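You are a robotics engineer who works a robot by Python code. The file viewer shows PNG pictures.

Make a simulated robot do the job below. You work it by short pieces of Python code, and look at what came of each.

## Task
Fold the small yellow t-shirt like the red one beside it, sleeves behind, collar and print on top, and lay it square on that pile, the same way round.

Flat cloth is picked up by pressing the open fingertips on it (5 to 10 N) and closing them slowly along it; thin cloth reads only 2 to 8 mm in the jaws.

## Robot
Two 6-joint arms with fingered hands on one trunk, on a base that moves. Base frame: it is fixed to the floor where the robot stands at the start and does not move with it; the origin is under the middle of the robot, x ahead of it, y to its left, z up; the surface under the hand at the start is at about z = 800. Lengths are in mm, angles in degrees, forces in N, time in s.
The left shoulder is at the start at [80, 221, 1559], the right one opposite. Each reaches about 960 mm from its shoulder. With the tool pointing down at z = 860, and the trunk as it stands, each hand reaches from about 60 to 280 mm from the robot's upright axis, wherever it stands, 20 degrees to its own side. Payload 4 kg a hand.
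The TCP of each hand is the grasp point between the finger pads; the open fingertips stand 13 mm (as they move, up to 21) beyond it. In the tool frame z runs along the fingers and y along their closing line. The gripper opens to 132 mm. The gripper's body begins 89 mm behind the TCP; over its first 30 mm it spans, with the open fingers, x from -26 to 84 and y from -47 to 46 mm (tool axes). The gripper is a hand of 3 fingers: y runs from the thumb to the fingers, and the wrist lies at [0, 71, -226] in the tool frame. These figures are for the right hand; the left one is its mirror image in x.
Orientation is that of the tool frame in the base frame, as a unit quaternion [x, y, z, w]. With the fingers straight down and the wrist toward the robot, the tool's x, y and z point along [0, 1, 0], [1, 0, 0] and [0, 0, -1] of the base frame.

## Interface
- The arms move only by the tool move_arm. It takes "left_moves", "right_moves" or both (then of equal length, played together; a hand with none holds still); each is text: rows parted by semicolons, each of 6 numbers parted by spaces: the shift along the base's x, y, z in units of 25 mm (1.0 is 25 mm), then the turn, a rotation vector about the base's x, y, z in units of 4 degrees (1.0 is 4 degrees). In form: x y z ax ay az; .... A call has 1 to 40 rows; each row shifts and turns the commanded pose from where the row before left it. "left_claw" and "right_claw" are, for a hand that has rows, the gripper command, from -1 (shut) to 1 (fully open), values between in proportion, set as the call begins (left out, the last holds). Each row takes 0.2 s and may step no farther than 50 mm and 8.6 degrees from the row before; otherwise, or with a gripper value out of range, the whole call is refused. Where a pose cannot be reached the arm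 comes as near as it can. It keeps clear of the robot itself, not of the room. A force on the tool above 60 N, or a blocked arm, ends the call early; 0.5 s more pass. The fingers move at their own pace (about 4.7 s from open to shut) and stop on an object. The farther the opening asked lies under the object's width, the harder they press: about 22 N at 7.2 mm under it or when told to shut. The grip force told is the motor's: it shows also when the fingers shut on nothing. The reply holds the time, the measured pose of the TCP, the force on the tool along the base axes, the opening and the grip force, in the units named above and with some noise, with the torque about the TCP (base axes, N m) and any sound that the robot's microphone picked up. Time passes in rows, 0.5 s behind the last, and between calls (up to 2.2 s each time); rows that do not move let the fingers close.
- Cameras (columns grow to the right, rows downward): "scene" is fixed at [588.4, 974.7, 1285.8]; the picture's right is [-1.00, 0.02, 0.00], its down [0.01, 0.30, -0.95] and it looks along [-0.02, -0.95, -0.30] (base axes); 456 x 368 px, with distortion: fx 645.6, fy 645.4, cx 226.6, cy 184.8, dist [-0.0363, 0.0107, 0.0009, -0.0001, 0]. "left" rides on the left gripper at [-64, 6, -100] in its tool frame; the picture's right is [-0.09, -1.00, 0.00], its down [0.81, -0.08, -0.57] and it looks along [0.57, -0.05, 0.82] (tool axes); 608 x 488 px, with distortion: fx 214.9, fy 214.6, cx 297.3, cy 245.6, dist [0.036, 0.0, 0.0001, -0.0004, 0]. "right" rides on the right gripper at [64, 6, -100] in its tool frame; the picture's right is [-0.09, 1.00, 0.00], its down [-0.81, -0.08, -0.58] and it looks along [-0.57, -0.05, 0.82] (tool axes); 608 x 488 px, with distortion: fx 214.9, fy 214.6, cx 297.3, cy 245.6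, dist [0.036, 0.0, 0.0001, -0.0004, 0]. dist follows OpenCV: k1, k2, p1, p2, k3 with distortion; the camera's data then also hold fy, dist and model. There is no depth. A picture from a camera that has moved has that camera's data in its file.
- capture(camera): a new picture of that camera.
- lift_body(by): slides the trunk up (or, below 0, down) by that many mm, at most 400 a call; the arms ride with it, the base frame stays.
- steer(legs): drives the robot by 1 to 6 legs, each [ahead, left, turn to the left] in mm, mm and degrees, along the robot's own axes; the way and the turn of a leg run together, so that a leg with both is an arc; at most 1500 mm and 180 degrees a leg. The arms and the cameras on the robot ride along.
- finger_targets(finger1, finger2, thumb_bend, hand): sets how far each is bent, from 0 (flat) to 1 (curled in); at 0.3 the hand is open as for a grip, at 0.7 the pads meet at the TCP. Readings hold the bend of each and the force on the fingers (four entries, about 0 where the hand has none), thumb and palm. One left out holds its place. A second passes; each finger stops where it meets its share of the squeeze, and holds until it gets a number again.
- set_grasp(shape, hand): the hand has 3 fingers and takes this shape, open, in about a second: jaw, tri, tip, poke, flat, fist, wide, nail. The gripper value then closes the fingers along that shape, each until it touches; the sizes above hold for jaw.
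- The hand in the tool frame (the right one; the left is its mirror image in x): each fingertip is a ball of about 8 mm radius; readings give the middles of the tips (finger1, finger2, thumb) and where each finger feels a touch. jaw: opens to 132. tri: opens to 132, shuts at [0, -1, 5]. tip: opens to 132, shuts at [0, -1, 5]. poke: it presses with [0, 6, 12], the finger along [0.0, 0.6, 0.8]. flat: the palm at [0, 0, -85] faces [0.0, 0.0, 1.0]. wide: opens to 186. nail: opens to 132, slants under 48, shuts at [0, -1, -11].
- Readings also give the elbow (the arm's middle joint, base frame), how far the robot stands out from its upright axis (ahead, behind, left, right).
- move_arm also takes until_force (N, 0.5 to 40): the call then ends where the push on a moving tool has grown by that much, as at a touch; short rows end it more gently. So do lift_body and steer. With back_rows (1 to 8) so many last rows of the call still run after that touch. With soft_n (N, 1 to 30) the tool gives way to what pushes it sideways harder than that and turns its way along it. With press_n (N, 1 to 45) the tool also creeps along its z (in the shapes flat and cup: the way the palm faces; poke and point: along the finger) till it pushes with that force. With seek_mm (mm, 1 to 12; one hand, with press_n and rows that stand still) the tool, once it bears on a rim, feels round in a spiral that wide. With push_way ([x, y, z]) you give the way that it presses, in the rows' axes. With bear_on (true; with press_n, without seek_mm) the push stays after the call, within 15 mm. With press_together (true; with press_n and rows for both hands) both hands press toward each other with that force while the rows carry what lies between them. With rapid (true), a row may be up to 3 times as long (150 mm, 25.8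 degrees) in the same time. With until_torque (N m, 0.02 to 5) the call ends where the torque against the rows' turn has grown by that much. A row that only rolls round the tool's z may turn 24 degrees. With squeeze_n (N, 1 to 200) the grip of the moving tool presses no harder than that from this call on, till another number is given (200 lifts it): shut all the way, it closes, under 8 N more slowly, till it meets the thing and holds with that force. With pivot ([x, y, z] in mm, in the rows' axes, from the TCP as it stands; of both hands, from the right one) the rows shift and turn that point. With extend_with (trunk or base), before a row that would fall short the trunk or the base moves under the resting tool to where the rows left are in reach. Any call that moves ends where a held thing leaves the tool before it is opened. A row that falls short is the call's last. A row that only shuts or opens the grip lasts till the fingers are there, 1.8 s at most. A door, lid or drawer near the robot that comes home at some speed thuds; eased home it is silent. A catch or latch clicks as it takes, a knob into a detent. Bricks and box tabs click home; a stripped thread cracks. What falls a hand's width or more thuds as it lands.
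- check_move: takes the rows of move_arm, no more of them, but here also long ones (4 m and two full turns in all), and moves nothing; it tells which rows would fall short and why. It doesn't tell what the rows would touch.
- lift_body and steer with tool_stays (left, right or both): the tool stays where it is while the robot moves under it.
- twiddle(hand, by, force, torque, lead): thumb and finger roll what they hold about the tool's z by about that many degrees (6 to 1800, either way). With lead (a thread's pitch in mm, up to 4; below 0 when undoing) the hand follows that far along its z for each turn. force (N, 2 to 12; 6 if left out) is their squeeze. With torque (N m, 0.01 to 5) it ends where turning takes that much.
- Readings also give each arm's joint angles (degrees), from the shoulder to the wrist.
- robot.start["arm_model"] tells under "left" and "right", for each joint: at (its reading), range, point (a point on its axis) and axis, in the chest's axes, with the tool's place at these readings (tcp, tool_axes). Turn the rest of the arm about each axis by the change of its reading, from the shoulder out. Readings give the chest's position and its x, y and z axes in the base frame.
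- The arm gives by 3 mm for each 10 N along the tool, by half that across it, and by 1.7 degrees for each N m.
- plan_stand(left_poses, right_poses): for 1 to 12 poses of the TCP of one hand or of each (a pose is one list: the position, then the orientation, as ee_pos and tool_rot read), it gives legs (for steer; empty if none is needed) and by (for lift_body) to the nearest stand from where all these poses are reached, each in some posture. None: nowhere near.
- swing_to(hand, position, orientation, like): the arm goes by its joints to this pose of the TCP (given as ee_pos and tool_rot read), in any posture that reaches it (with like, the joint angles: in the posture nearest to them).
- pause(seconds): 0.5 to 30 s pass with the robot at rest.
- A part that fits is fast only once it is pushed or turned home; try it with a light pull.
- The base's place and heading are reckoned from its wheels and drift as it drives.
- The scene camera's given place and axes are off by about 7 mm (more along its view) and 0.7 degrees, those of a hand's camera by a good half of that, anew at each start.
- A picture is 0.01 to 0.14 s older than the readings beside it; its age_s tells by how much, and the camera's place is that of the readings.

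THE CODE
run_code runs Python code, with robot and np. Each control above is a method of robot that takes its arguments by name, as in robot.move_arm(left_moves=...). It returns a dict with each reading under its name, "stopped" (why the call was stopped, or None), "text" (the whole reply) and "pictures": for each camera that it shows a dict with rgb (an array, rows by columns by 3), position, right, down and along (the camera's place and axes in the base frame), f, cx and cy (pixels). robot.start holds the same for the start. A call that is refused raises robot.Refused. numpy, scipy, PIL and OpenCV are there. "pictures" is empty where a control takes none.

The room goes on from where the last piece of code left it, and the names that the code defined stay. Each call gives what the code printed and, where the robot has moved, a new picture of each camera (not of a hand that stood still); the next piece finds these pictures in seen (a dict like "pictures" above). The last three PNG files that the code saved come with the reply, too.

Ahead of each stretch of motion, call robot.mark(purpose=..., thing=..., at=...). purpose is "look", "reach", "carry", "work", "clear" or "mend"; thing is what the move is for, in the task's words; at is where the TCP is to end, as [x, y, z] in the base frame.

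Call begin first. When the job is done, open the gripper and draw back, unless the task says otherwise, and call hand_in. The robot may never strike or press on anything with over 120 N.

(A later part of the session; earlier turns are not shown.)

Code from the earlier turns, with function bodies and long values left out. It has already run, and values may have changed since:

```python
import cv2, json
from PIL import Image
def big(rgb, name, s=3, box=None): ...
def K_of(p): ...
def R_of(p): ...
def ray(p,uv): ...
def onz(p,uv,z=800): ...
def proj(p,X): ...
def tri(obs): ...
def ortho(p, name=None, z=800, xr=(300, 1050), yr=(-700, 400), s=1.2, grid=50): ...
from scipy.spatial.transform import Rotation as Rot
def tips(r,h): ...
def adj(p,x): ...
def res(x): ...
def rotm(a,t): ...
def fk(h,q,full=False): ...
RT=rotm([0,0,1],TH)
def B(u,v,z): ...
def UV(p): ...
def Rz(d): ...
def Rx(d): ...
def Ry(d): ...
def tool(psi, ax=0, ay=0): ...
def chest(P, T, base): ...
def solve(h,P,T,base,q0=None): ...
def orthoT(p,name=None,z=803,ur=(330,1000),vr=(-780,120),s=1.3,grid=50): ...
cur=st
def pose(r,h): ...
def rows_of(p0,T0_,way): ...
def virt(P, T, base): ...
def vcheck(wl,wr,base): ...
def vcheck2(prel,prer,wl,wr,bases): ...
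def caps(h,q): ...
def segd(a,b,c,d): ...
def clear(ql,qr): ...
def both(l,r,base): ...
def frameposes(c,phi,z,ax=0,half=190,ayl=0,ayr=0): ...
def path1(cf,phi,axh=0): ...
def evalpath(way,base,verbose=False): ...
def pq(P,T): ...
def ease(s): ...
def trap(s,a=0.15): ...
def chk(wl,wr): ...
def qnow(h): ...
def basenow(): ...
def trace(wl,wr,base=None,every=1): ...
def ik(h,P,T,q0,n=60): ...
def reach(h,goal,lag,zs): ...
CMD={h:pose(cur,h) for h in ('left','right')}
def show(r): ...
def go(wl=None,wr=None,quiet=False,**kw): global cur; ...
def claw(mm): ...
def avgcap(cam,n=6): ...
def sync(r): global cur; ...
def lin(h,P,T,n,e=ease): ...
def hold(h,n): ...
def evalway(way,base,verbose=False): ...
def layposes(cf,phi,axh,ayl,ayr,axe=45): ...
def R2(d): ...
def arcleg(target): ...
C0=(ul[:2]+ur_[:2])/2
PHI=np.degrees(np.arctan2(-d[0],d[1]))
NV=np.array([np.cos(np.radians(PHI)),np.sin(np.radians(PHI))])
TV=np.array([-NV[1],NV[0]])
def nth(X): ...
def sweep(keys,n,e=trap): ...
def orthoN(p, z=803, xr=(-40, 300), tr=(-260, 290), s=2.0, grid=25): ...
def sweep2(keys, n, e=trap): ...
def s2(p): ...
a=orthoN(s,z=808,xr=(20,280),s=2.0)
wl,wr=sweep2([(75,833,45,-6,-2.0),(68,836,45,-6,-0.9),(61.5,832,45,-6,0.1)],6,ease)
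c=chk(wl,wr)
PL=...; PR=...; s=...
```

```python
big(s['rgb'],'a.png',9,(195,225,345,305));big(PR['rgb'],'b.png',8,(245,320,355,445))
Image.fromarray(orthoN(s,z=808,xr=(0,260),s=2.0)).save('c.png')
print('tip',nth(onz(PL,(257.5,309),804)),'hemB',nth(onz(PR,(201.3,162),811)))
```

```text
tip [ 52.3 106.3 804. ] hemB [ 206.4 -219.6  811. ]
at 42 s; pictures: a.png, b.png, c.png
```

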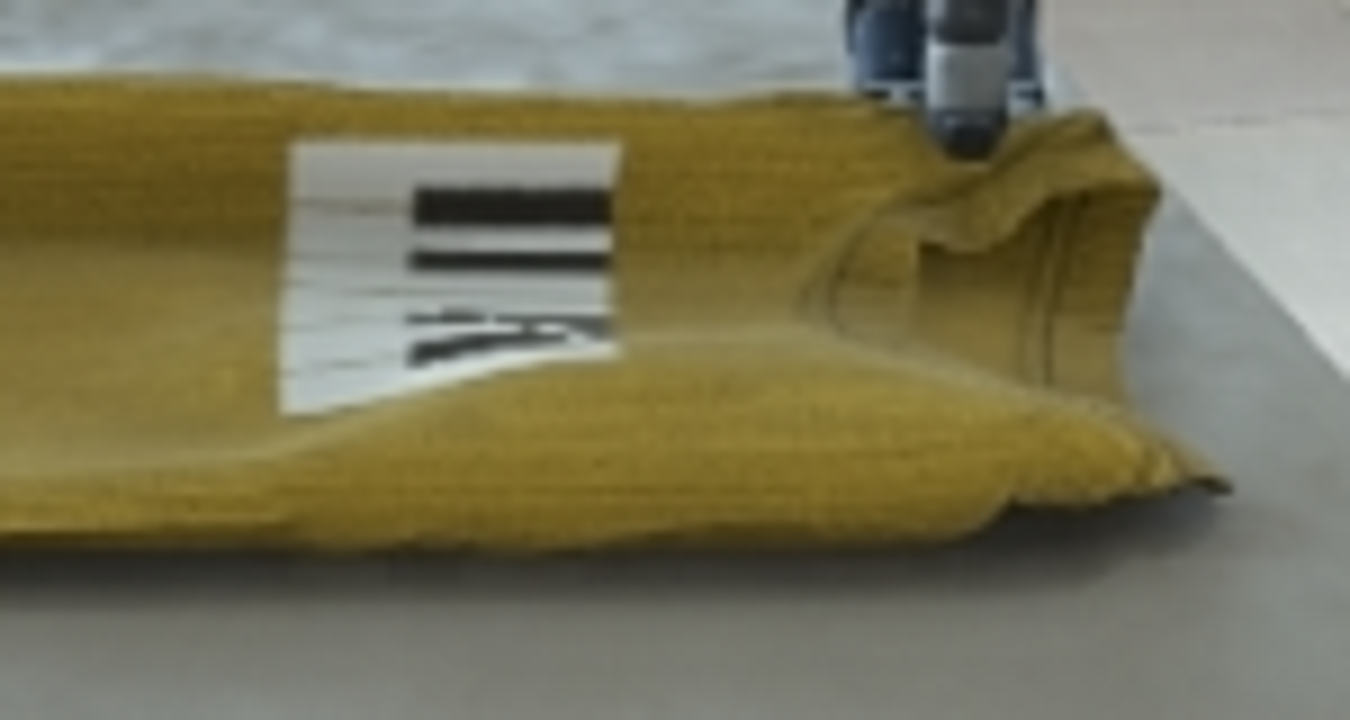

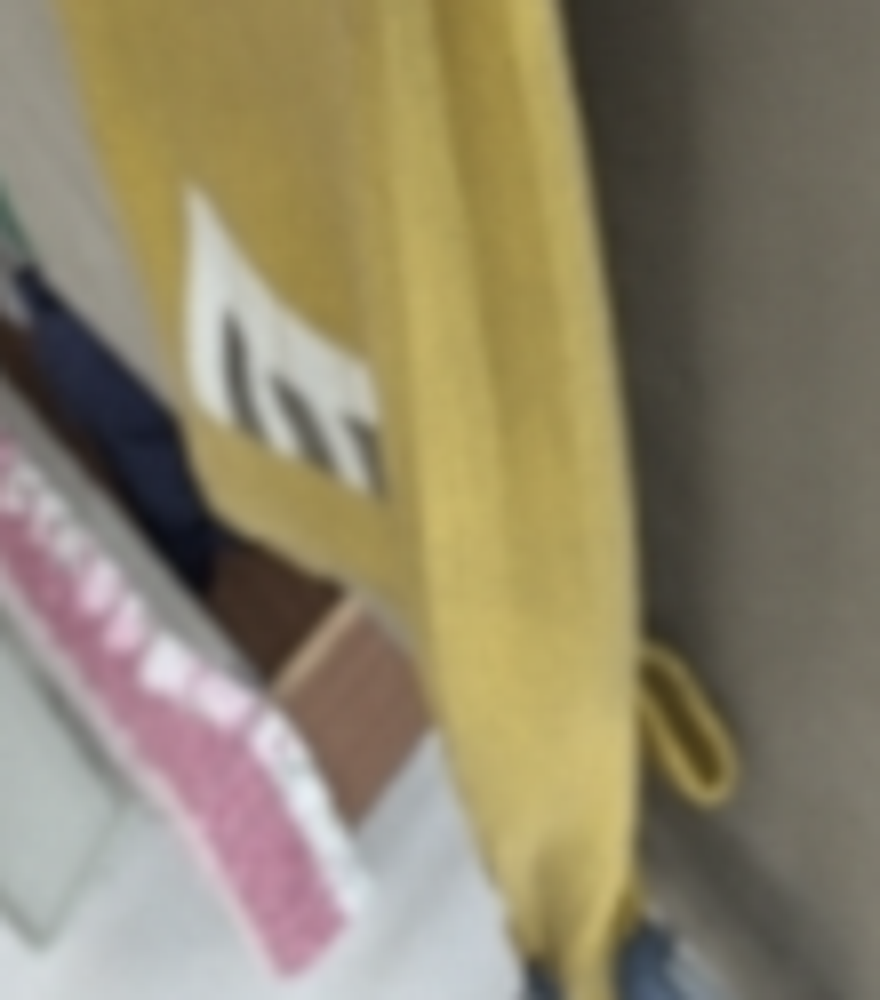

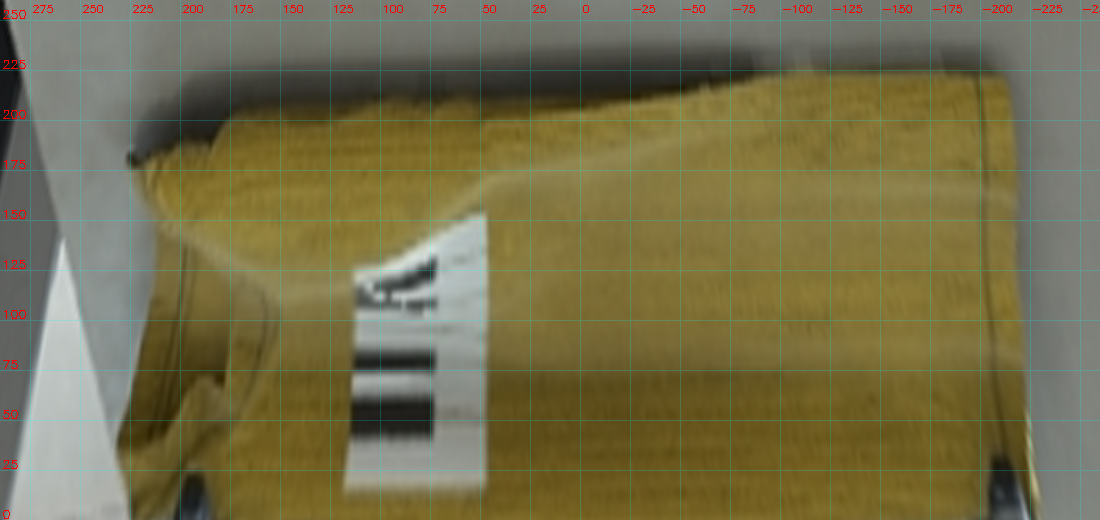

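```python
wl1,wr1=sweep2([(61.5,832,45,-6,0.1),(53,838,45,-6,0.1)],6,lambda s:s)
wl2,wr2=sweep2([(53,838,45,-6,0.1),(20,846,45,-6,0.1),(-5,885,40,-6,0.1)],7,ease)
wl=wl1+wl2;wr=wr1+wr2
c=chk(wl,wr);print(c)
if 'every row' in c:
    robot.mark(purpose='clear',thing='yellow t-shirt, let go of the side fold',at=[float(x) for x in wl[-1][0]])
    r=go(wl,wr,left_claw=claw(42),right_claw=claw(42))
    PL=avgcap('left',3);PR=avgcap('right',3);s=s2(avgcap('scene',6))
    big(PL['rgb'],'a.png',3.5,(220,90,460,400));big(PR['rgb'],'b.png',3.5,(150,100,390,450));big(s['rgb'],'c.png',4.6,(50,205,345,305))
```

```text
every row is in reach
left uvz [ 363.6 -274.7  884.4] F [ 0.3 -1.5 -0.5] open 41.8 grip 0.0 ff [0.0, 0.0, 0.0, 0.0, 0.1, 0.1] tips [[-12.1, 28.4, 5.3], [11.8, 29.2, 5.1], [-0.3, -30.2, 4.6]] q [-65.4, 18.3, 0.0, 64.1, -81.4, -79.9, -83.9]
right uvz [ 738.7 -365.2  884.1] F [-0.2  0.4 -0.7] open 42.2 grip 0.1 ff [0.1, 0.0, 0.0, 0.1, 0.0, 0.1] tips [[11.6, 28.8, 5.8], [-12.3, 28.9, 4.9], [0.8, -29.9, 4.4]] q [50.4, 17.7, 0.0, 65.3, 82.3, -65.4, 86.8]
t 45.3 stopped None base [103.9, -599.5, 72.1] chest [105.5, -597.2, 1438.6] out [620.0, 290.0, 310.0, 650.0] []
at 45 s; pictures: scene, right, left, a.png, b.png, c.png
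```

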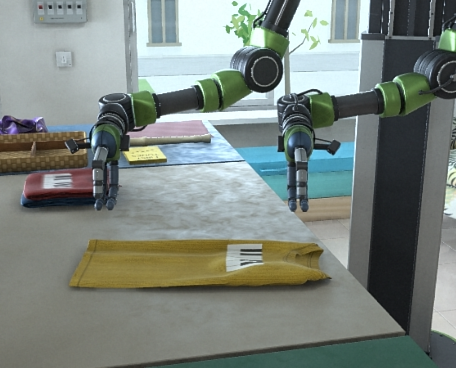

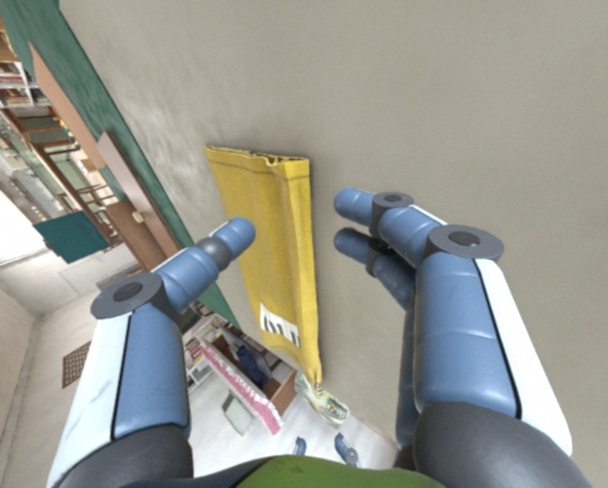

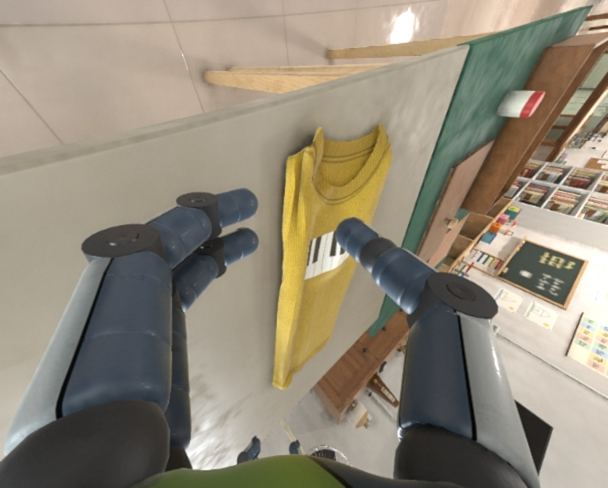

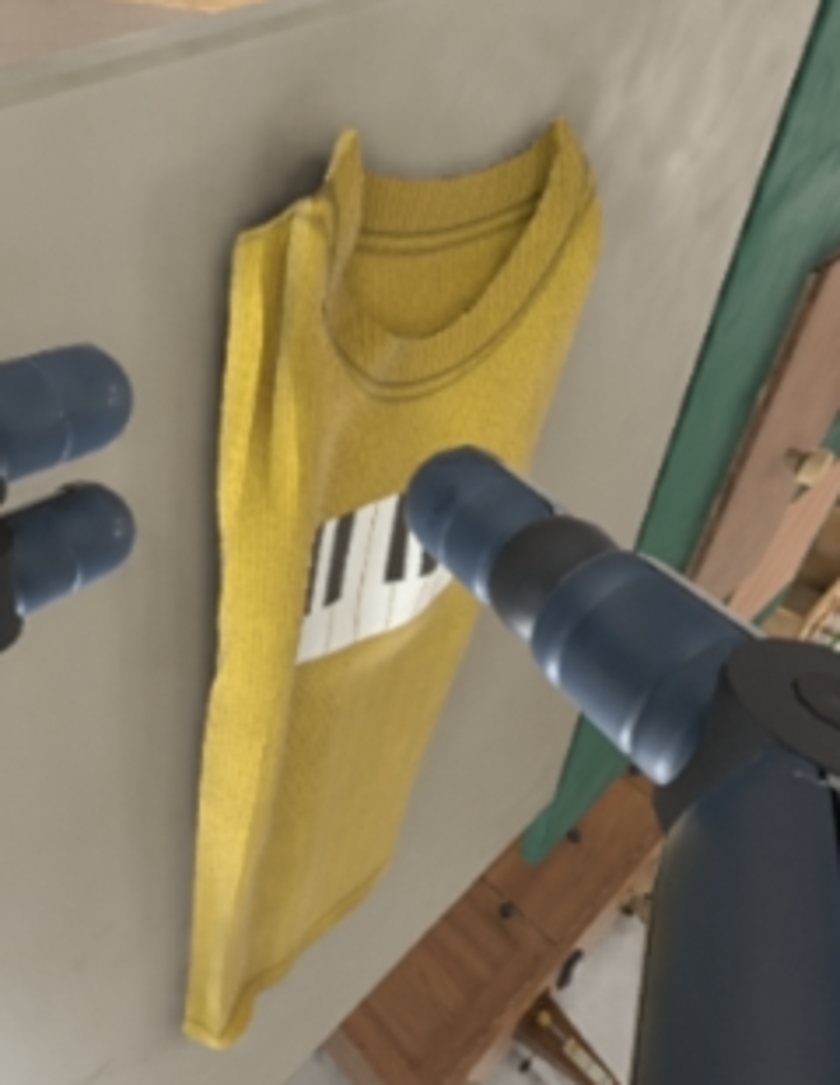

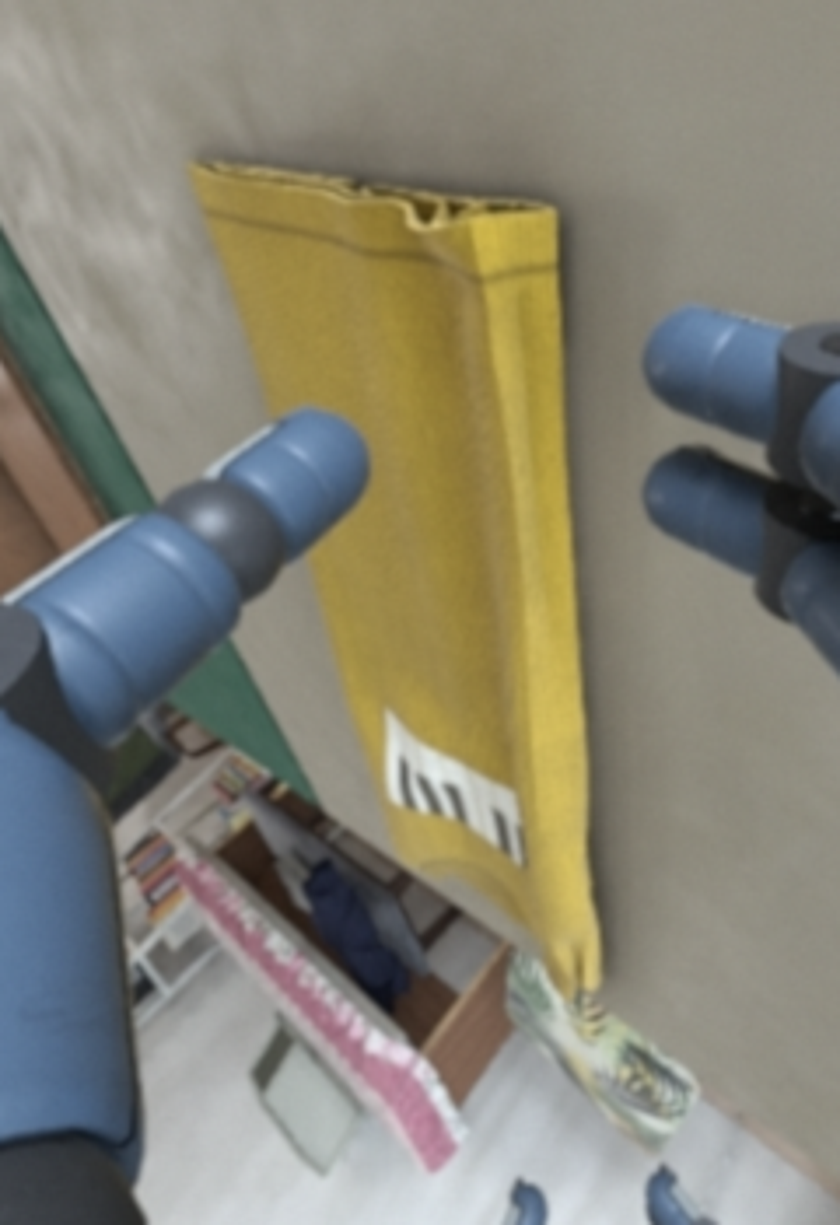

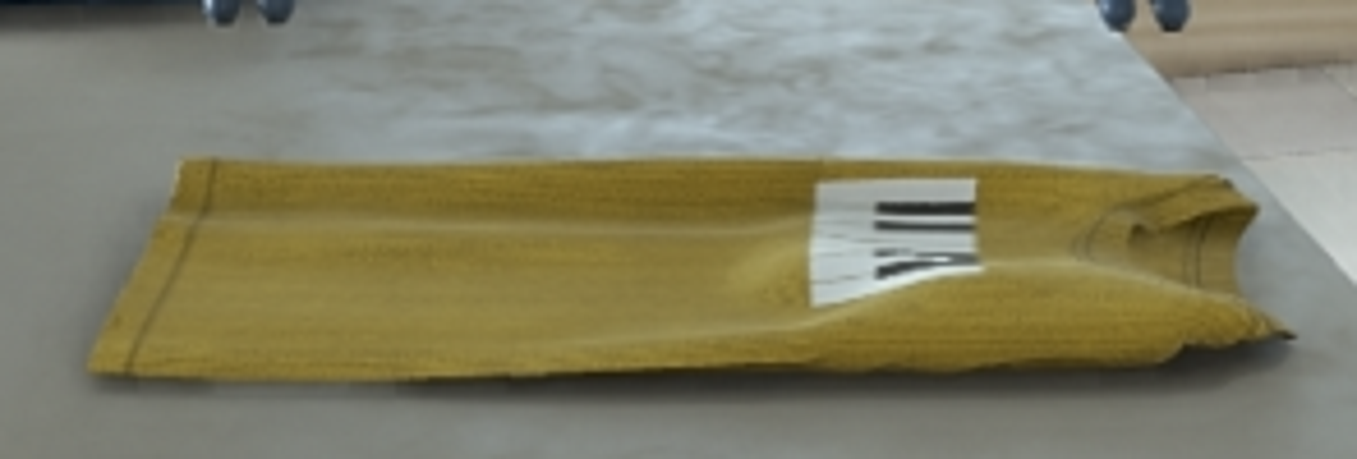

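```python
ims=[orthoN(p,z=812,xr=(0,260),s=2.0) for p in (s,PL,PR)]
Image.fromarray(np.vstack(ims)).save('a.png')
orthoT(PL,'b.png',z=0,ur=(200,650),vr=(-900,500),s=0.9)
for nme,obs in dict(colA=[(s,(322.7,250)),(PL,(319,127))],colB=[(s,(331.3,277.7)),(PL,(380,124))],hemB=[(s,(68.5,285.5)),(PR,(204.5,146.5))],hemA=[(PL,(273,385)),(PR,(309,159.5))],prB=[(s,(226,271.2)),(PR,(260,302))]).items():
    X,e=tri(obs);print(nme,nth(X),e)
```

```text
colA [ 72.  227.2 813.4] [array([0.8, 0.1]), array([-0.5,  2. ])]
colB [174.3 228.8 806.7] [array([0.6, 0. ]), array([-0.4,  1. ])]
hemB [ 212.7 -215.7  805.1] [array([-1.4, -0. ]), array([1. , 1.9])]
hemA [  44.2 -217.6  807.9] [array([-0.5, -0. ]), array([-1. ,  0.1])]
prB [173.3  47.2 815.2] [array([-0.4,  0.5]), array([-0.1,  0.6])]
at 45 s; pictures: a.png, b.png
```

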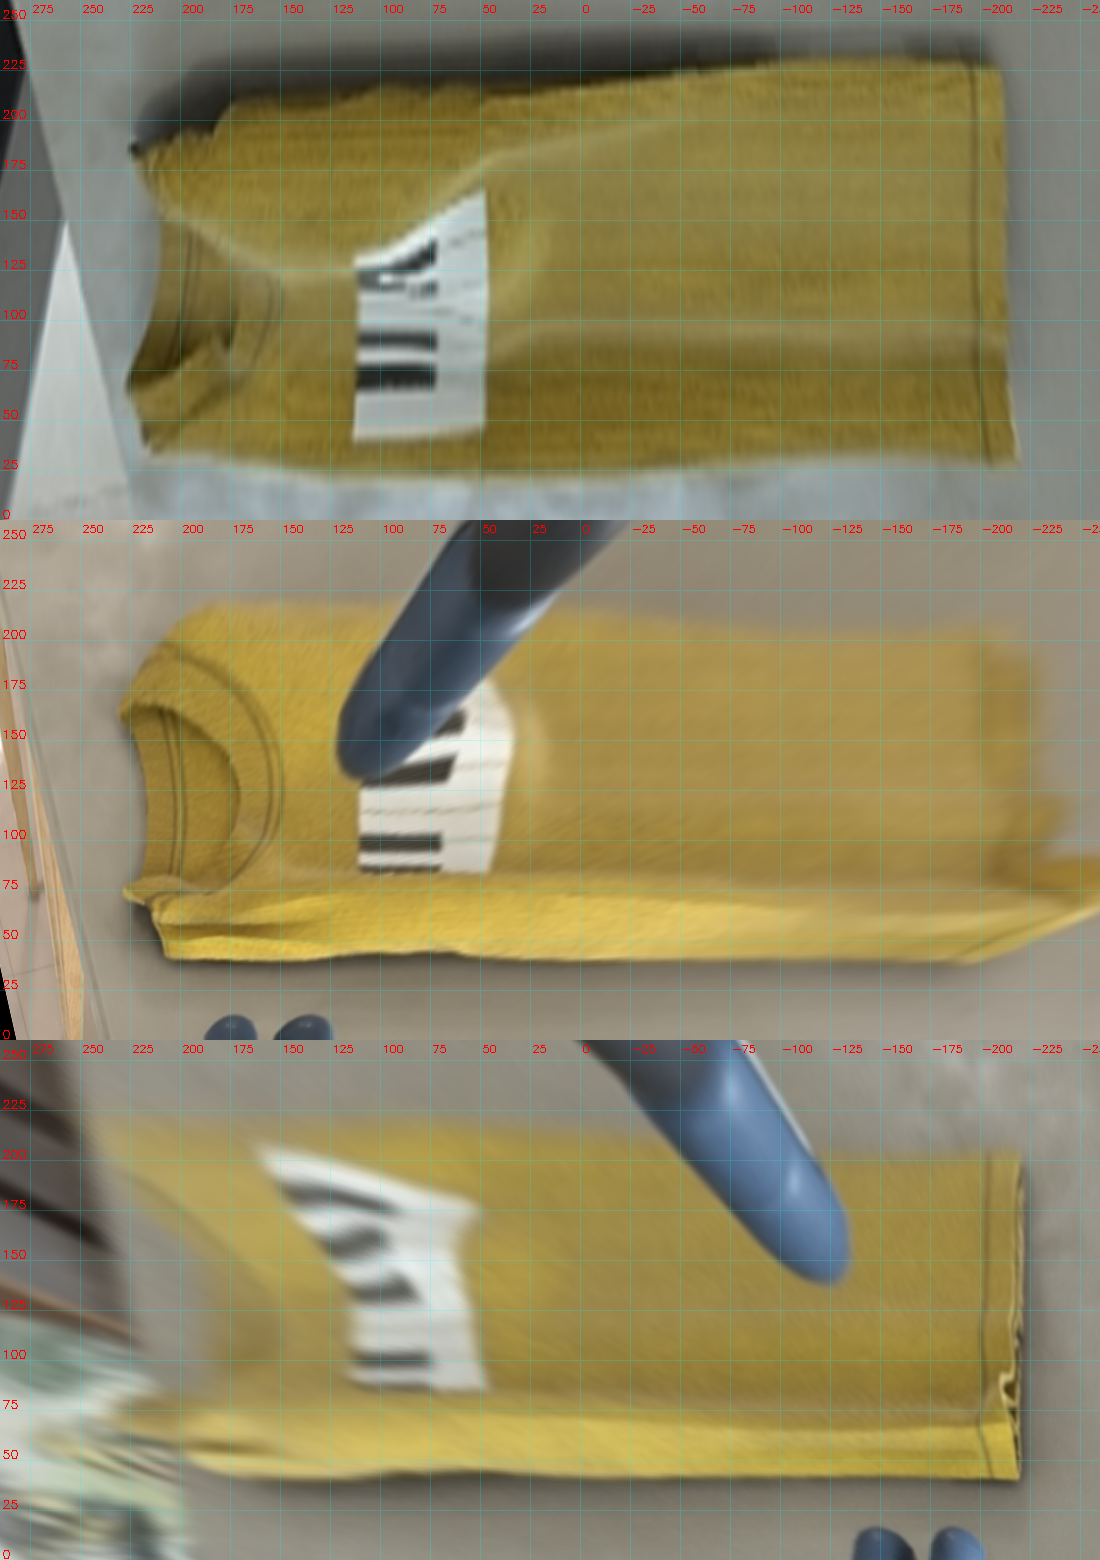

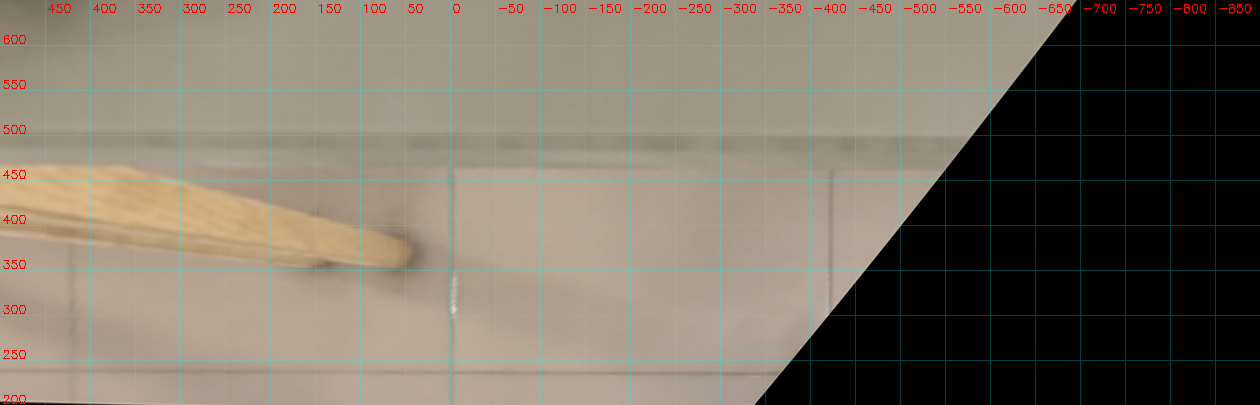

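```python
M=C0+127*NV-3*TV;AX=PHI-90
def pair(c,head,z,ax=0,half=61,sp=3,dl=0,dr=0):
    # head: direction collar -> hem in table axes
    n=np.array([-np.sin(np.radians(head)),np.cos(np.radians(head))]);c=np.array(c,float)
    l=c+n*half;r=c-n*half
    return (B(l[0],l[1],z),tool(180+head+dl,ax,sp)),(B(r[0],r[1],z),tool(180+head+dr,ax,-sp))
print(M,AX,UV(pair(M,0,815)[0][1][:,2])*100)
BASE2=(*(M-590*np.array([np.cos(np.radians(AX)),np.sin(np.radians(AX))])),AX,1290);print(BASE2)
print(both(*pair(M,AX,817),BASE2));print(both(*pair(M,AX,1070,15),BASE2))
PC_=np.array([802,-663.])
for base in [(135,-560,-5,1290),(100,-600,-3,1290),(60,-662,0,1290),(135,-560,-5,1220)]:
  print(base)
  for u,z,ax in [(690,1070,12),(800,950,0),(895,862,-15),(930,862,0)]:
    print('  ',u,z,ax,both(*pair((u,-663),0,z,ax,dr=-4),base))
```

```text
[ 579.1 -189.9] -13.694621422426096 [ -0.   -5.2 -99.9]
(np.float64(5.904260733630963), np.float64(-50.19946131743282), np.float64(-13.694621422426096), 1290)
L [ -19.   15.   99.  -10.  -75. -161.] e0 m11 R [ -19.   15.   99.  -10.  -75. -161.] e0 m11 clear (23, 'wrist', 'wrist')
L [ -21.   30.  123.  -15.  -98. -168.] e0 m4 R [ -21.   30.  123.  -15.  -98. -168.] e0 m4 clear (22, 'wrist', 'wrist')
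(135, -560, -5, 1290)
   690 1070 12 L [ -31.   31.  121.  -26. -104. -161.] e0 m11 R [ -14.   28.  128.   -8. -105. -172.] e0 m-0 clear (14, 'wrist', 'wrist')
   800 950 0 L [ -21.   36.   89.  -14.  -87. -157.] e0 m15 R [ -11.   34.   93.   -4.  -87. -170.] e0 m2 clear (18, 'wrist', 'wrist')
   895 862 -15 L [ -16.   68.   13.   -8.  -57. -155.] e0 m11 R [  -9.   63.   24.   -1.  -62. -170.] e0 m2 clear (23, 'wrist', 'wrist')
   930 862 0 L [ -16.   54.   39.  -14.  -56. -154.] e0 m18 R [ -10.   53.   42.   -4.  -55. -169.] e0 m3 clear (19, 'wrist', 'wrist')
(100, -600, -3, 1290)
   690 1070 12 L [ -25.   33.  118.  -20. -101. -164.] e0 m8 R [ -16.   31.  122.  -12. -101. -169.] e0 m3 clear (14, 'wrist', 'wrist')
   800 950 0 L [ -18.   39.   83.  -11.  -84. -161.] e0 m11 R [ -13.   38.   85.   -6.  -84. -167.] e0 m5 clear (18, 'wrist', 'wrist')
   895 862 -15 L [ -14.   67.   15.   -6.  -55. -160.] e19 m12 R [ -10.   70.    9.   -3.  -51. -166.] e18 m6 clear (33, 'wrist', 'wrist')
   930 862 0 L [ -14.   67.   14.  -13.  -41. -155.] e5 m12 R [ -11.   68.   12.   -8.  -40. -163.] e3 m9 clear (22, 'wrist', 'wrist')
(60, -662, 0, 1290)
   690 1070 12 L [ -19.   35.  113.  -13.  -97. -168.] e0 m4 R [ -20.   35.  113.  -16.  -97. -165.] e0 m7 clear (14, 'wrist', 'wrist')
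   800 950 0 L [ -14.   44.   74.   -7.  -79. -166.] e0 m6 R [ -14.   44.   74.  -10.  -79. -162.] e0 m10 clear (18, 'wrist', 'wrist')
   895 862 -15 L [ -11.   69.   11.   -4.  -48. -165.] e43 m7 R [ -11.   68.   15.   -5.  -51. -161.] e43 m11 clear (46, 'wrist', 'wrist')
   930 862 0 L [ -12.   65.   17.   -8.  -38. -163.] e31 m9 R [ -12.   65.   17.  -12.  -39. -157.] e31 m15 clear (36, 'wrist', 'wrist')
(135, -560, -5, 1220)
   690 1070 12 L [ -31.   41.  121.  -27. -112. -166.] e0 m3 R [ -14.   39.  127.   -9. -114. -174.] e0 m-2 clear (14, 'wrist', 'wrist')
   800 950 0 L [ -21.   42.   92.  -14.  -96. -159.] e0 m13 R [ -11.   40.   96.   -4.  -96. -171.] e0 m1 clear (18, 'wrist', 'wrist')
   895 862 -15 L [ -15.   63.   36.   -7.  -74. -158.] e0 m14 R [  -9.   61.   39.   -1.  -75. -170.] e0 m2 clear (22, 'wrist', 'wrist')
   930 862 0 L [ -16.   55.   49.  -12.  -66. -157.] e0 m15 R [ -10.   54.   52.   -4.  -66. -170.] e0 m2 clear (18, 'wrist', 'wrist')
at 45 s; pictures: none, as the robot has not moved
```

```python
def world(h,q,base):
    P,T=fk(h,q);Rb=RT@Rz(base[2]);o=B(base[0],base[1],base[3])+Rb@np.array([2.0,0,0]);return o+Rb@P,Rb@T
b0=basenow();B2h=(BASE2[0],BASE2[1],BASE2[2],b0[3])
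gl,gr=pair(M,AX,1000,0,half=63,dl=3,dr=-3)
qL=solve('left',*gl,B2h)[0];qR=solve('right',*gr,B2h)[0];print(qL,qR)
def jpath(h,q1,n,lags):
    q0=qnow(h);way=[];qs=[]
    P0_,T0_=world(h,q0,b0);dP=CMD[h][0]-P0_;dT=Rot.from_matrix(CMD[h][1]@T0_.T).as_rotvec()
    for i in range(1,n+1):
        s=i/n;w=np.array([trap(np.clip((s-a)/(b-a),0,1),0.2) for a,b in lags]);q=q0+(q1-q0)*w
        P,T=world(h,q,b0);way.append((P+dP*(1-s),Rot.from_rotvec(dT*(1-s)).as_matrix()@T));qs.append(q)
    return way,qs
n=38
wl,qsl=jpath('left',qL,n,[(0,0.7),(0,0.5),(0,0.4),(0,0.7),(0,0.7),(0,0.7)])
wr,qsr=jpath('right',qR,n,[(0.1,1),(0,0.5),(0,0.5),(0,1),(0,1),(0,1)])
for i in range(0,n,3): print(i,UV(wl[i][0]),UV(wr[i][0]),clear(qsl[i],qsr[i]))
for h,w in (('left',wl),('right',wr)):
    a=np.array([[float(x) for x in r.split()] for r in rows_of(*CMD[h],w).split(';')]);print(h,np.linalg.norm(a[:,:3],axis=1).max()*25,np.linalg.norm(a[:,3:],axis=1).max()*4)
print(chk(wl,wr))
```

```text
[ -18.9   16.9  102.1  -11.8  -80.7 -159.2] [ -18.9   16.9  102.1  -11.8  -80.7 -159.2]
0 [ 363.4 -272.3  887.2] [ 740.3 -364.8  886.7] (73, 'wrist', 'up')
3 [ 367.5 -253.8  917.3] [ 765.7 -371.1  914. ] (88, 'wrist', 'up')
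6 [ 357.3 -218.   948.7] [ 798.  -365.6  964.2] (124, 'wrist', 'up')
9 [ 342.8 -183.7  984.4] [ 805.4 -322.  1032.3] (168, 'wrist', 'up')
12 [ 323.9 -152.3 1023.7] [ 767.2 -247.  1108.4] (208, 'wrist', 'up')
15 [ 295.4 -125.8 1022. ] [ 693.5 -177.  1173.2] (236, 'wrist', 'fore')
18 [ 264.8 -102.1 1009.2] [ 604.5 -119.8 1182. ] (218, 'ball', 'cam')
21 [ 235.3  -79.6 1002. ] [ 514.9  -82.2 1147.5] (196, 'ball', 'cam')
24 [217.8 -66.7 999.5] [ 434.9  -70.6 1100.7] (149, 'ball', 'fing')
27 [215.4 -65.3 999.4] [ 376.4  -81.3 1052.6] (108, 'fing', 'fing')
30 [215.3 -65.7 999.6] [ 343.7 -104.4 1015.9] (79, 'fing', 'fing')
33 [215.2 -66.1 999.8] [ 328.9 -121.2 1001.8] (43, 'wrist', 'wrist')
36 [215.1 -66.5 999.9] [ 325.1 -128.   999.9] (21, 'wrist', 'wrist')
left 18.5309558576993 2.9129636592309214
right 40.792939110218576 12.153386109228984
every row is in reach
at 45 s; pictures: scene
```

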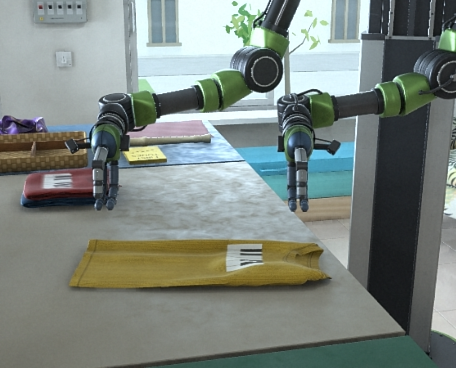

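```python
robot.mark(purpose='reach',thing='yellow t-shirt, both edges at the middle of the strip',at=[float(x) for x in pair(M,AX,818)[0][0]])
r=go(wl,wr,rapid=True,left_claw=claw(36),right_claw=claw(36))
if not r['stopped']:
    leg=arcleg(BASE2);print(leg)
    r=robot.steer(legs=[leg]);sync(r);show(r);print(basenow())
    PL=avgcap('left',3);PR=avgcap('right',3);s=avgcap('scene',4)
    Image.fromarray(np.vstack([orthoN(p,z=812,xr=(0,260),s=2.0) for p in (PL,PR)])).save('a.png')
```

```text
left uvz [216.3 -67.6 999.7] F [-0.3 -0.   0.2] open 37.1 grip 0.0 ff [0.0, 0.0, 0.0, 0.1, 0.0, 0.1] tips [[-12.3, 26.1, 5.0], [12.4, 26.6, 6.1], [0.2, -27.0, 4.6]] q [-19.6, 16.4, 0.0, 103.3, -12.3, -81.4, -158.6]
right uvz [ 324.7 -128.8  999.5] F [ 0.1  0.6 -0.4] open 35.4 grip 0.0 ff [0.0, 0.0, 0.0, 0.0, 0.0, 0.1] tips [[12.3, 26.3, 4.3], [-12.7, 26.4, 4.6], [0.5, -27.5, 3.9]] q [-18.7, 16.0, 0.0, 103.8, -11.7, -81.3, -159.1]
t 54.2 stopped None base [103.9, -599.5, 72.1] chest [103.1, -595.3, 1438.6] out [650.0, 290.0, 310.0, 310.0] []
[261.68347792021626, 539.4970873850444, -74.29462142242609]
left uvz [ 587.6 -150.4  999.4] F [-0.4  0.2  0.2] open 37.1 grip 0.0 ff [0.1, 0.0, 0.1, 0.0, 0.0, 0.0] tips [[-12.3, 26.1, 5.0], [12.4, 26.6, 6.1], [0.2, -27.0, 4.6]] q [-19.6, 16.5, 0.0, 103.3, -12.3, -81.4, -158.6]
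right uvz [ 552.3 -270.4  999.5] F [ 0.2  0.3 -0.4] open 35.4 grip 0.0 ff [0.0, 0.0, 0.0, 0.0, 0.0, 0.0] tips [[12.3, 26.3, 4.3], [-12.7, 26.4, 4.6], [0.5, -27.5, 3.9]] q [-18.7, 16.0, 0.0, 103.9, -11.7, -81.3, -159.2]
t 58.3 stopped None base [18.5, -41.9, -4.5] chest [20.7, -43.1, 1438.6] out [660.0, 290.0, 310.0, 310.0] [('cut short', 'leg 1')]
(np.float64(9.775090583404786), np.float64(-44.747151910330906), -16.0, 1438.6)
at 58 s; pictures: scene, right, left, a.png
```

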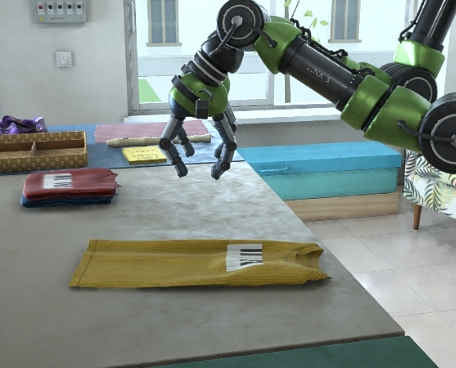

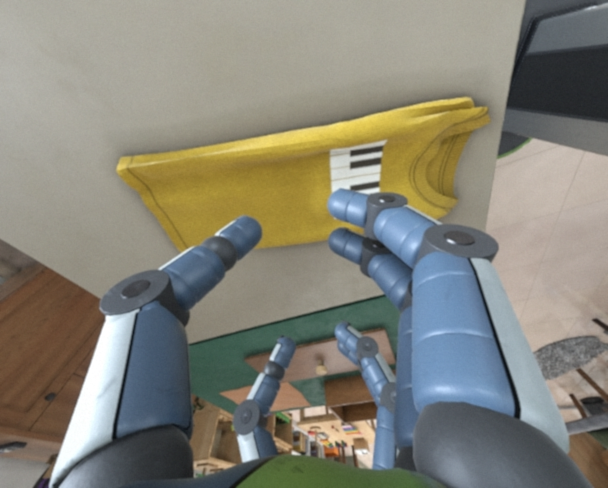

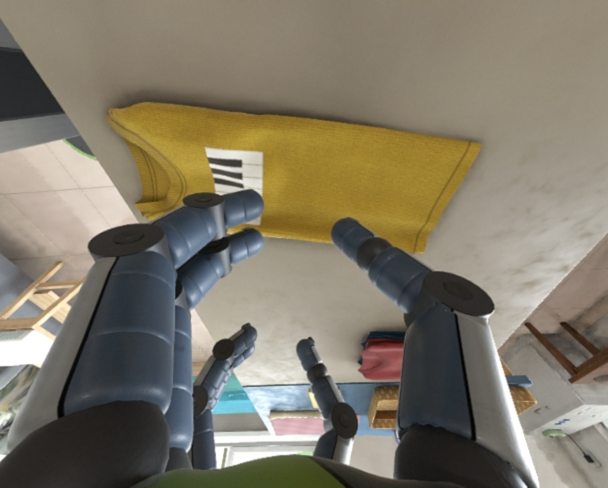

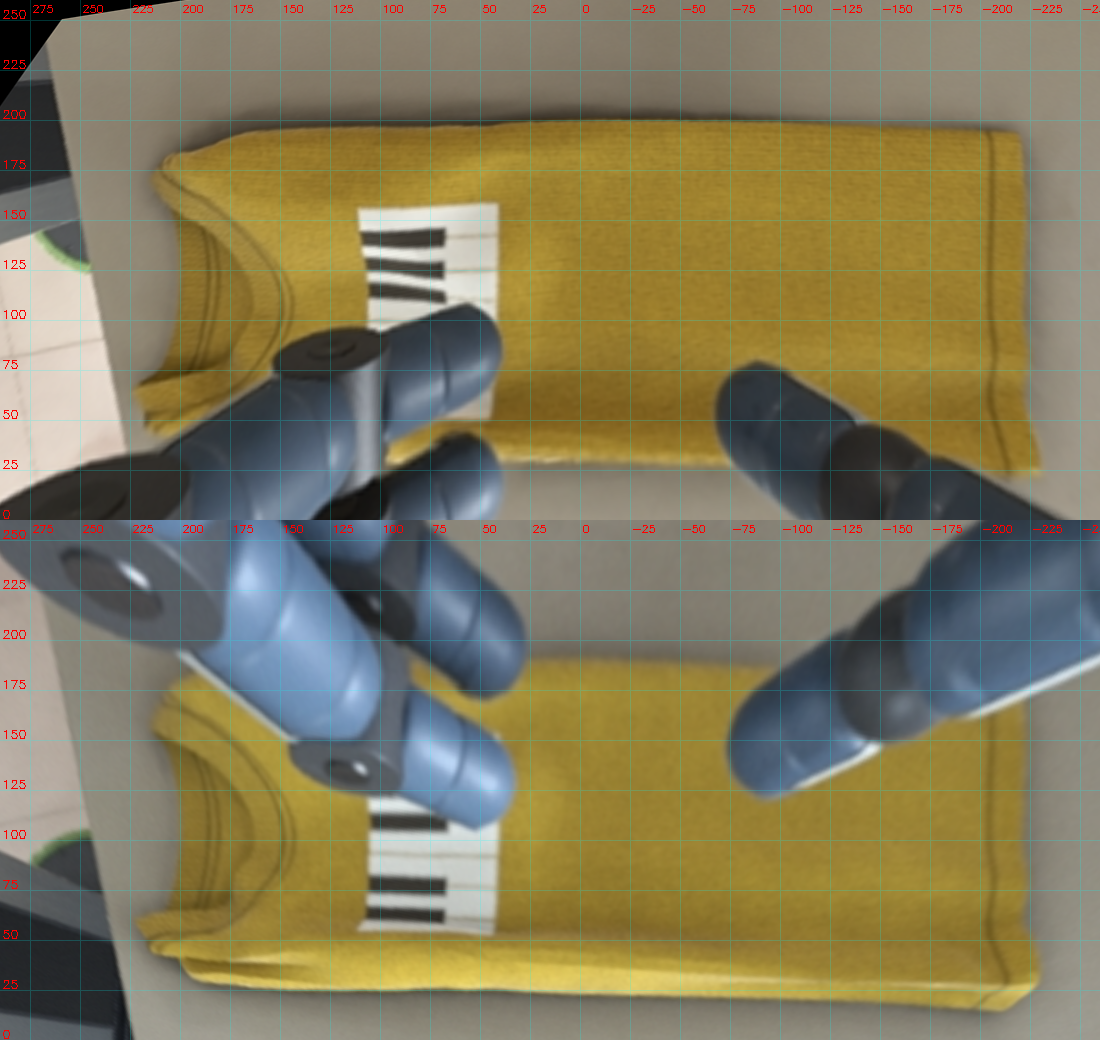

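```python
big(PL['rgb'],'a.png',3.4,(95,85,495,265));big(PR['rgb'],'b.png',3.4,(100,85,500,265))
# height map by plane sweep of the two views
def gray(im): 
    g=cv2.cvtColor(im,cv2.COLOR_RGB2GRAY).astype(np.float32);g=np.log(g+10);return cv2.GaussianBlur(g,(0,0),1.0)-cv2.GaussianBlur(g,(0,0),6)
for nme,obs in dict(hemB=[(PL,(481,144)),(PR,(178,249))],hemA=[(PL,(427,251)),(PR,(117,168))],colA=[(PL,(134,203)),(PR,(490,124))],colB=[(PL,(107,112)),(PR,(458,213))]).items():
    X,e=tri(obs);print(nme,nth(X),e)
for h in ('left','right'):print(nth(pose(cur,h)[0]),np.round(proj(s,tips(cur,h)),1))
big(s['rgb'],'c.png',8,(140,100,260,200))
```

```text
hemB [ 186.8 -250.3  774.9] [array([1.7, 0.4]), array([ 1.1, -0.5])]
hemA [  27.3 -234.   807.9] [array([-2.4, -1.1]), array([-3.5,  1. ])]
colA [ 64.2 226.7 807. ] [array([-0.6,  0.1]), array([-0.6,  0. ])]
colB [178.1 216.5 810.6] [array([-5.3, -0.3]), array([-3.6, -0.4])]
[167.4  -1.9 999.4] [[216.2 172.1]
 [216.8 167.7]
 [183.9 169.1]]
[ 42.4   4.  999.5] [[222.4 148.9]
 [220.9 151.8]
 [192.4 149. ]]
at 58 s; pictures: a.png, b.png, c.png
```

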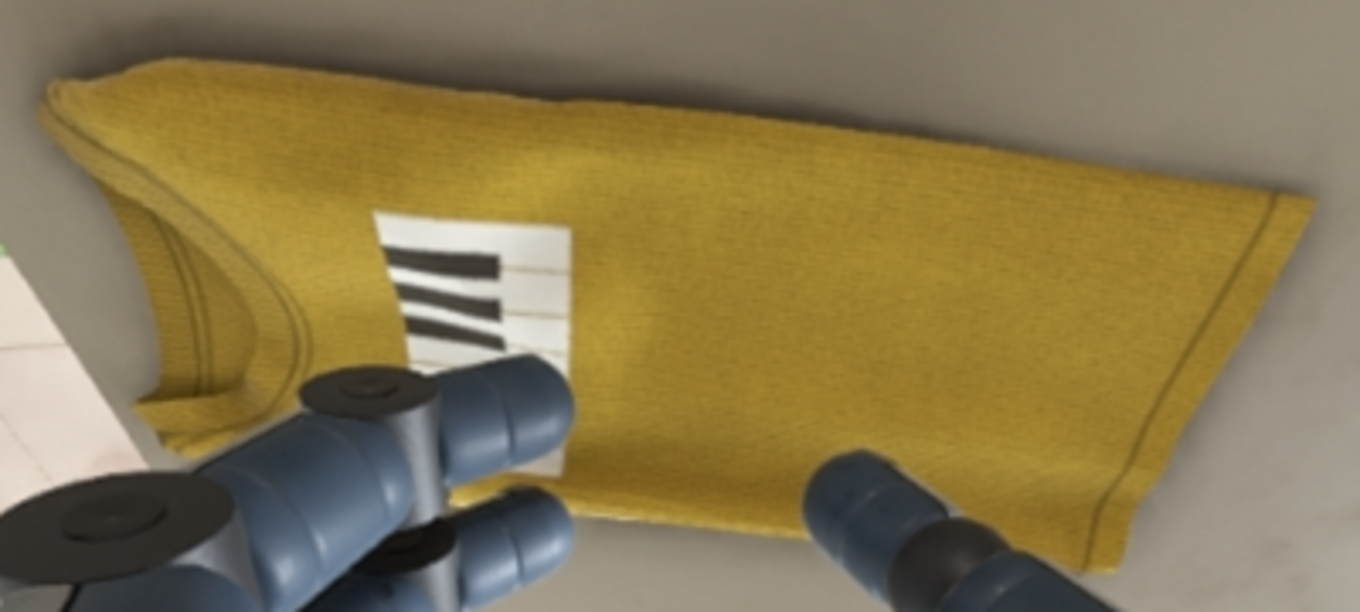

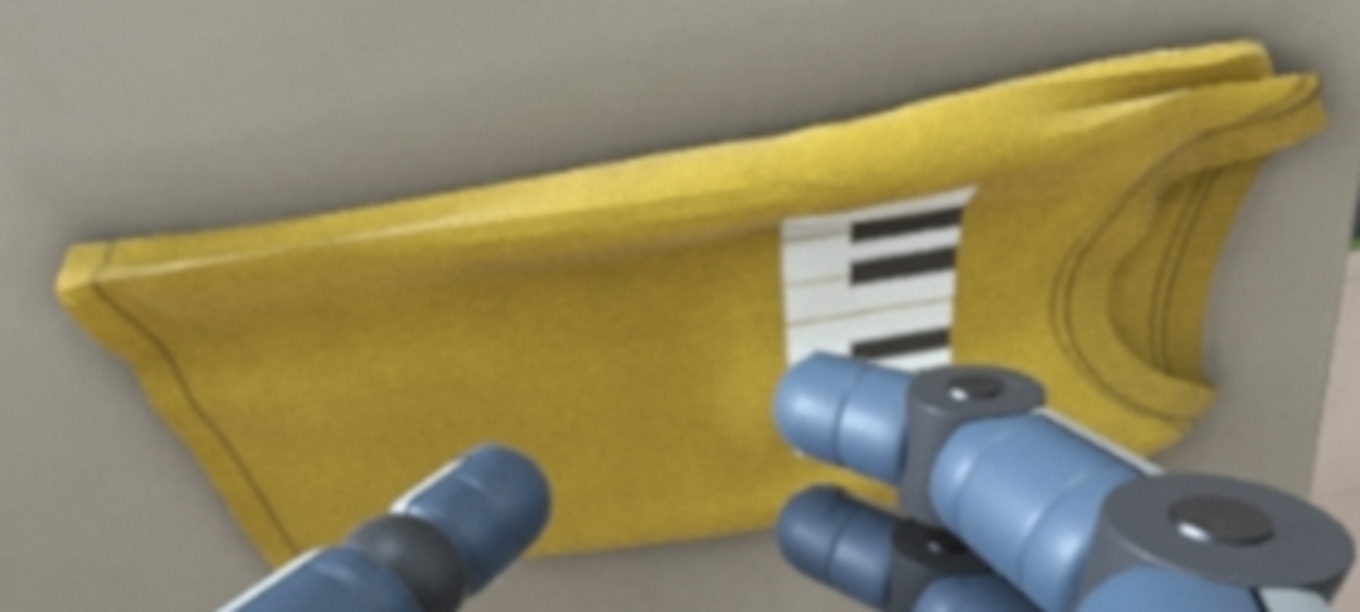

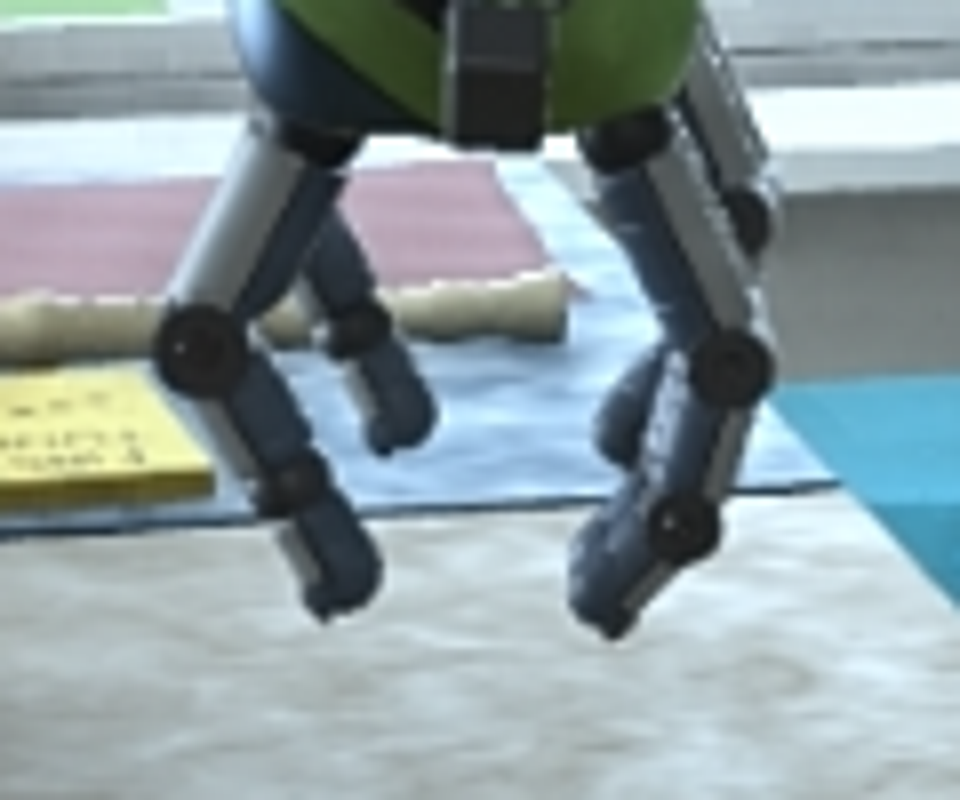

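```python
M=C0+111.5*NV-8*TV;AX=PHI-90-0.7
gl,gr=pair(M,AX,840,0,half=61,sp=3,dl=2,dr=-2)
robot.mark(purpose='reach',thing='yellow t-shirt, both edges at the middle of the strip',at=[float(x) for x in pair(M,AX,818)[0][0]])
r=robot.lift_body(by=-145);sync(r)
dz=np.array([0,0,-15.])
wl=lin('left',*gl,4)+[(gl[0]+dz*f,gl[1]) for f in (0.5,1)];wr=lin('right',*gr,4)+[(gr[0]+dz*f,gr[1]) for f in (0.5,1)]
c=chk(wl,wr);print(c)
if 'every row' in c:
    r=go(wl,wr)
    r=go(hold('left',7),hold('right',7),press_n=8)
    for h in ('left','right'):print(nth(pose(cur,h)[0]))
    PL=avgcap('left',2);PR=avgcap('right',2)
    big(PL['rgb'],'a.png',2.6,(40,90,560,380));big(PR['rgb'],'b.png',2.6,(40,90,560,380))
```

```text
every row is in reach
left uvz [ 595.2 -146.6  824.7] F [-0.1  0.2  0.2] open 37.1 grip 0.1 ff [0.1, 0.1, 0.1, 0.1, 0.0, 0.0] tips [[-12.3, 26.1, 5.0], [12.4, 26.6, 6.1], [0.2, -27.0, 4.6]] q [-18.6, 15.5, 0.0, 99.2, -12.2, -76.5, -158.0]
right uvz [ 565.3 -264.5  824.7] F [0.1 0.1 0.7] open 35.4 grip 0.0 ff [0.1, 0.0, 0.0, 0.0, 0.1, 0.1] tips [[12.3, 26.3, 4.3], [-12.7, 26.4, 4.6], [0.5, -27.5, 3.9]] q [-18.9, 16.5, 0.0, 97.9, -10.2, -75.8, -160.6]
t 62.3 stopped None base [18.5, -41.8, -4.5] chest [19.9, -43.5, 1294.0] out [660.0, 290.0, 310.0, 310.0] []
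left uvz [ 595.4 -147.1  816. ] F [-0.8  0.7  7. ] open 31.0 grip 1.5 ff [0.0, 0.0, 0.1, 0.1, 0.1, 0.1] tips [[-12.7, 22.0, 3.9], [11.0, 22.3, 4.0], [0.2, -22.2, 3.0]] q [-18.6, 15.2, 0.0, 97.9, -12.3, -74.8, -157.6]
right uvz [ 565.4 -263.9  817.8] F [-0.6  0.2  7.4] open 35.7 grip 0.0 ff [0.0, 0.0, 0.1, 0.0, 0.0, 0.0] tips [[12.6, 24.8, 4.8], [-12.7, 26.4, 4.6], [0.5, -27.5, 3.9]] q [-19.0, 16.3, 0.0, 96.8, -10.3, -74.5, -160.2]
t 64.3 stopped None base [18.5, -41.8, -4.5] chest [18.0, -43.4, 1294.1] out [660.0, 290.0, 310.0, 310.0] []
[172.5  -8.7 816. ]
[ 51.8  -7.2 817.8]
at 64 s; pictures: scene, right, left, a.png, b.png
```

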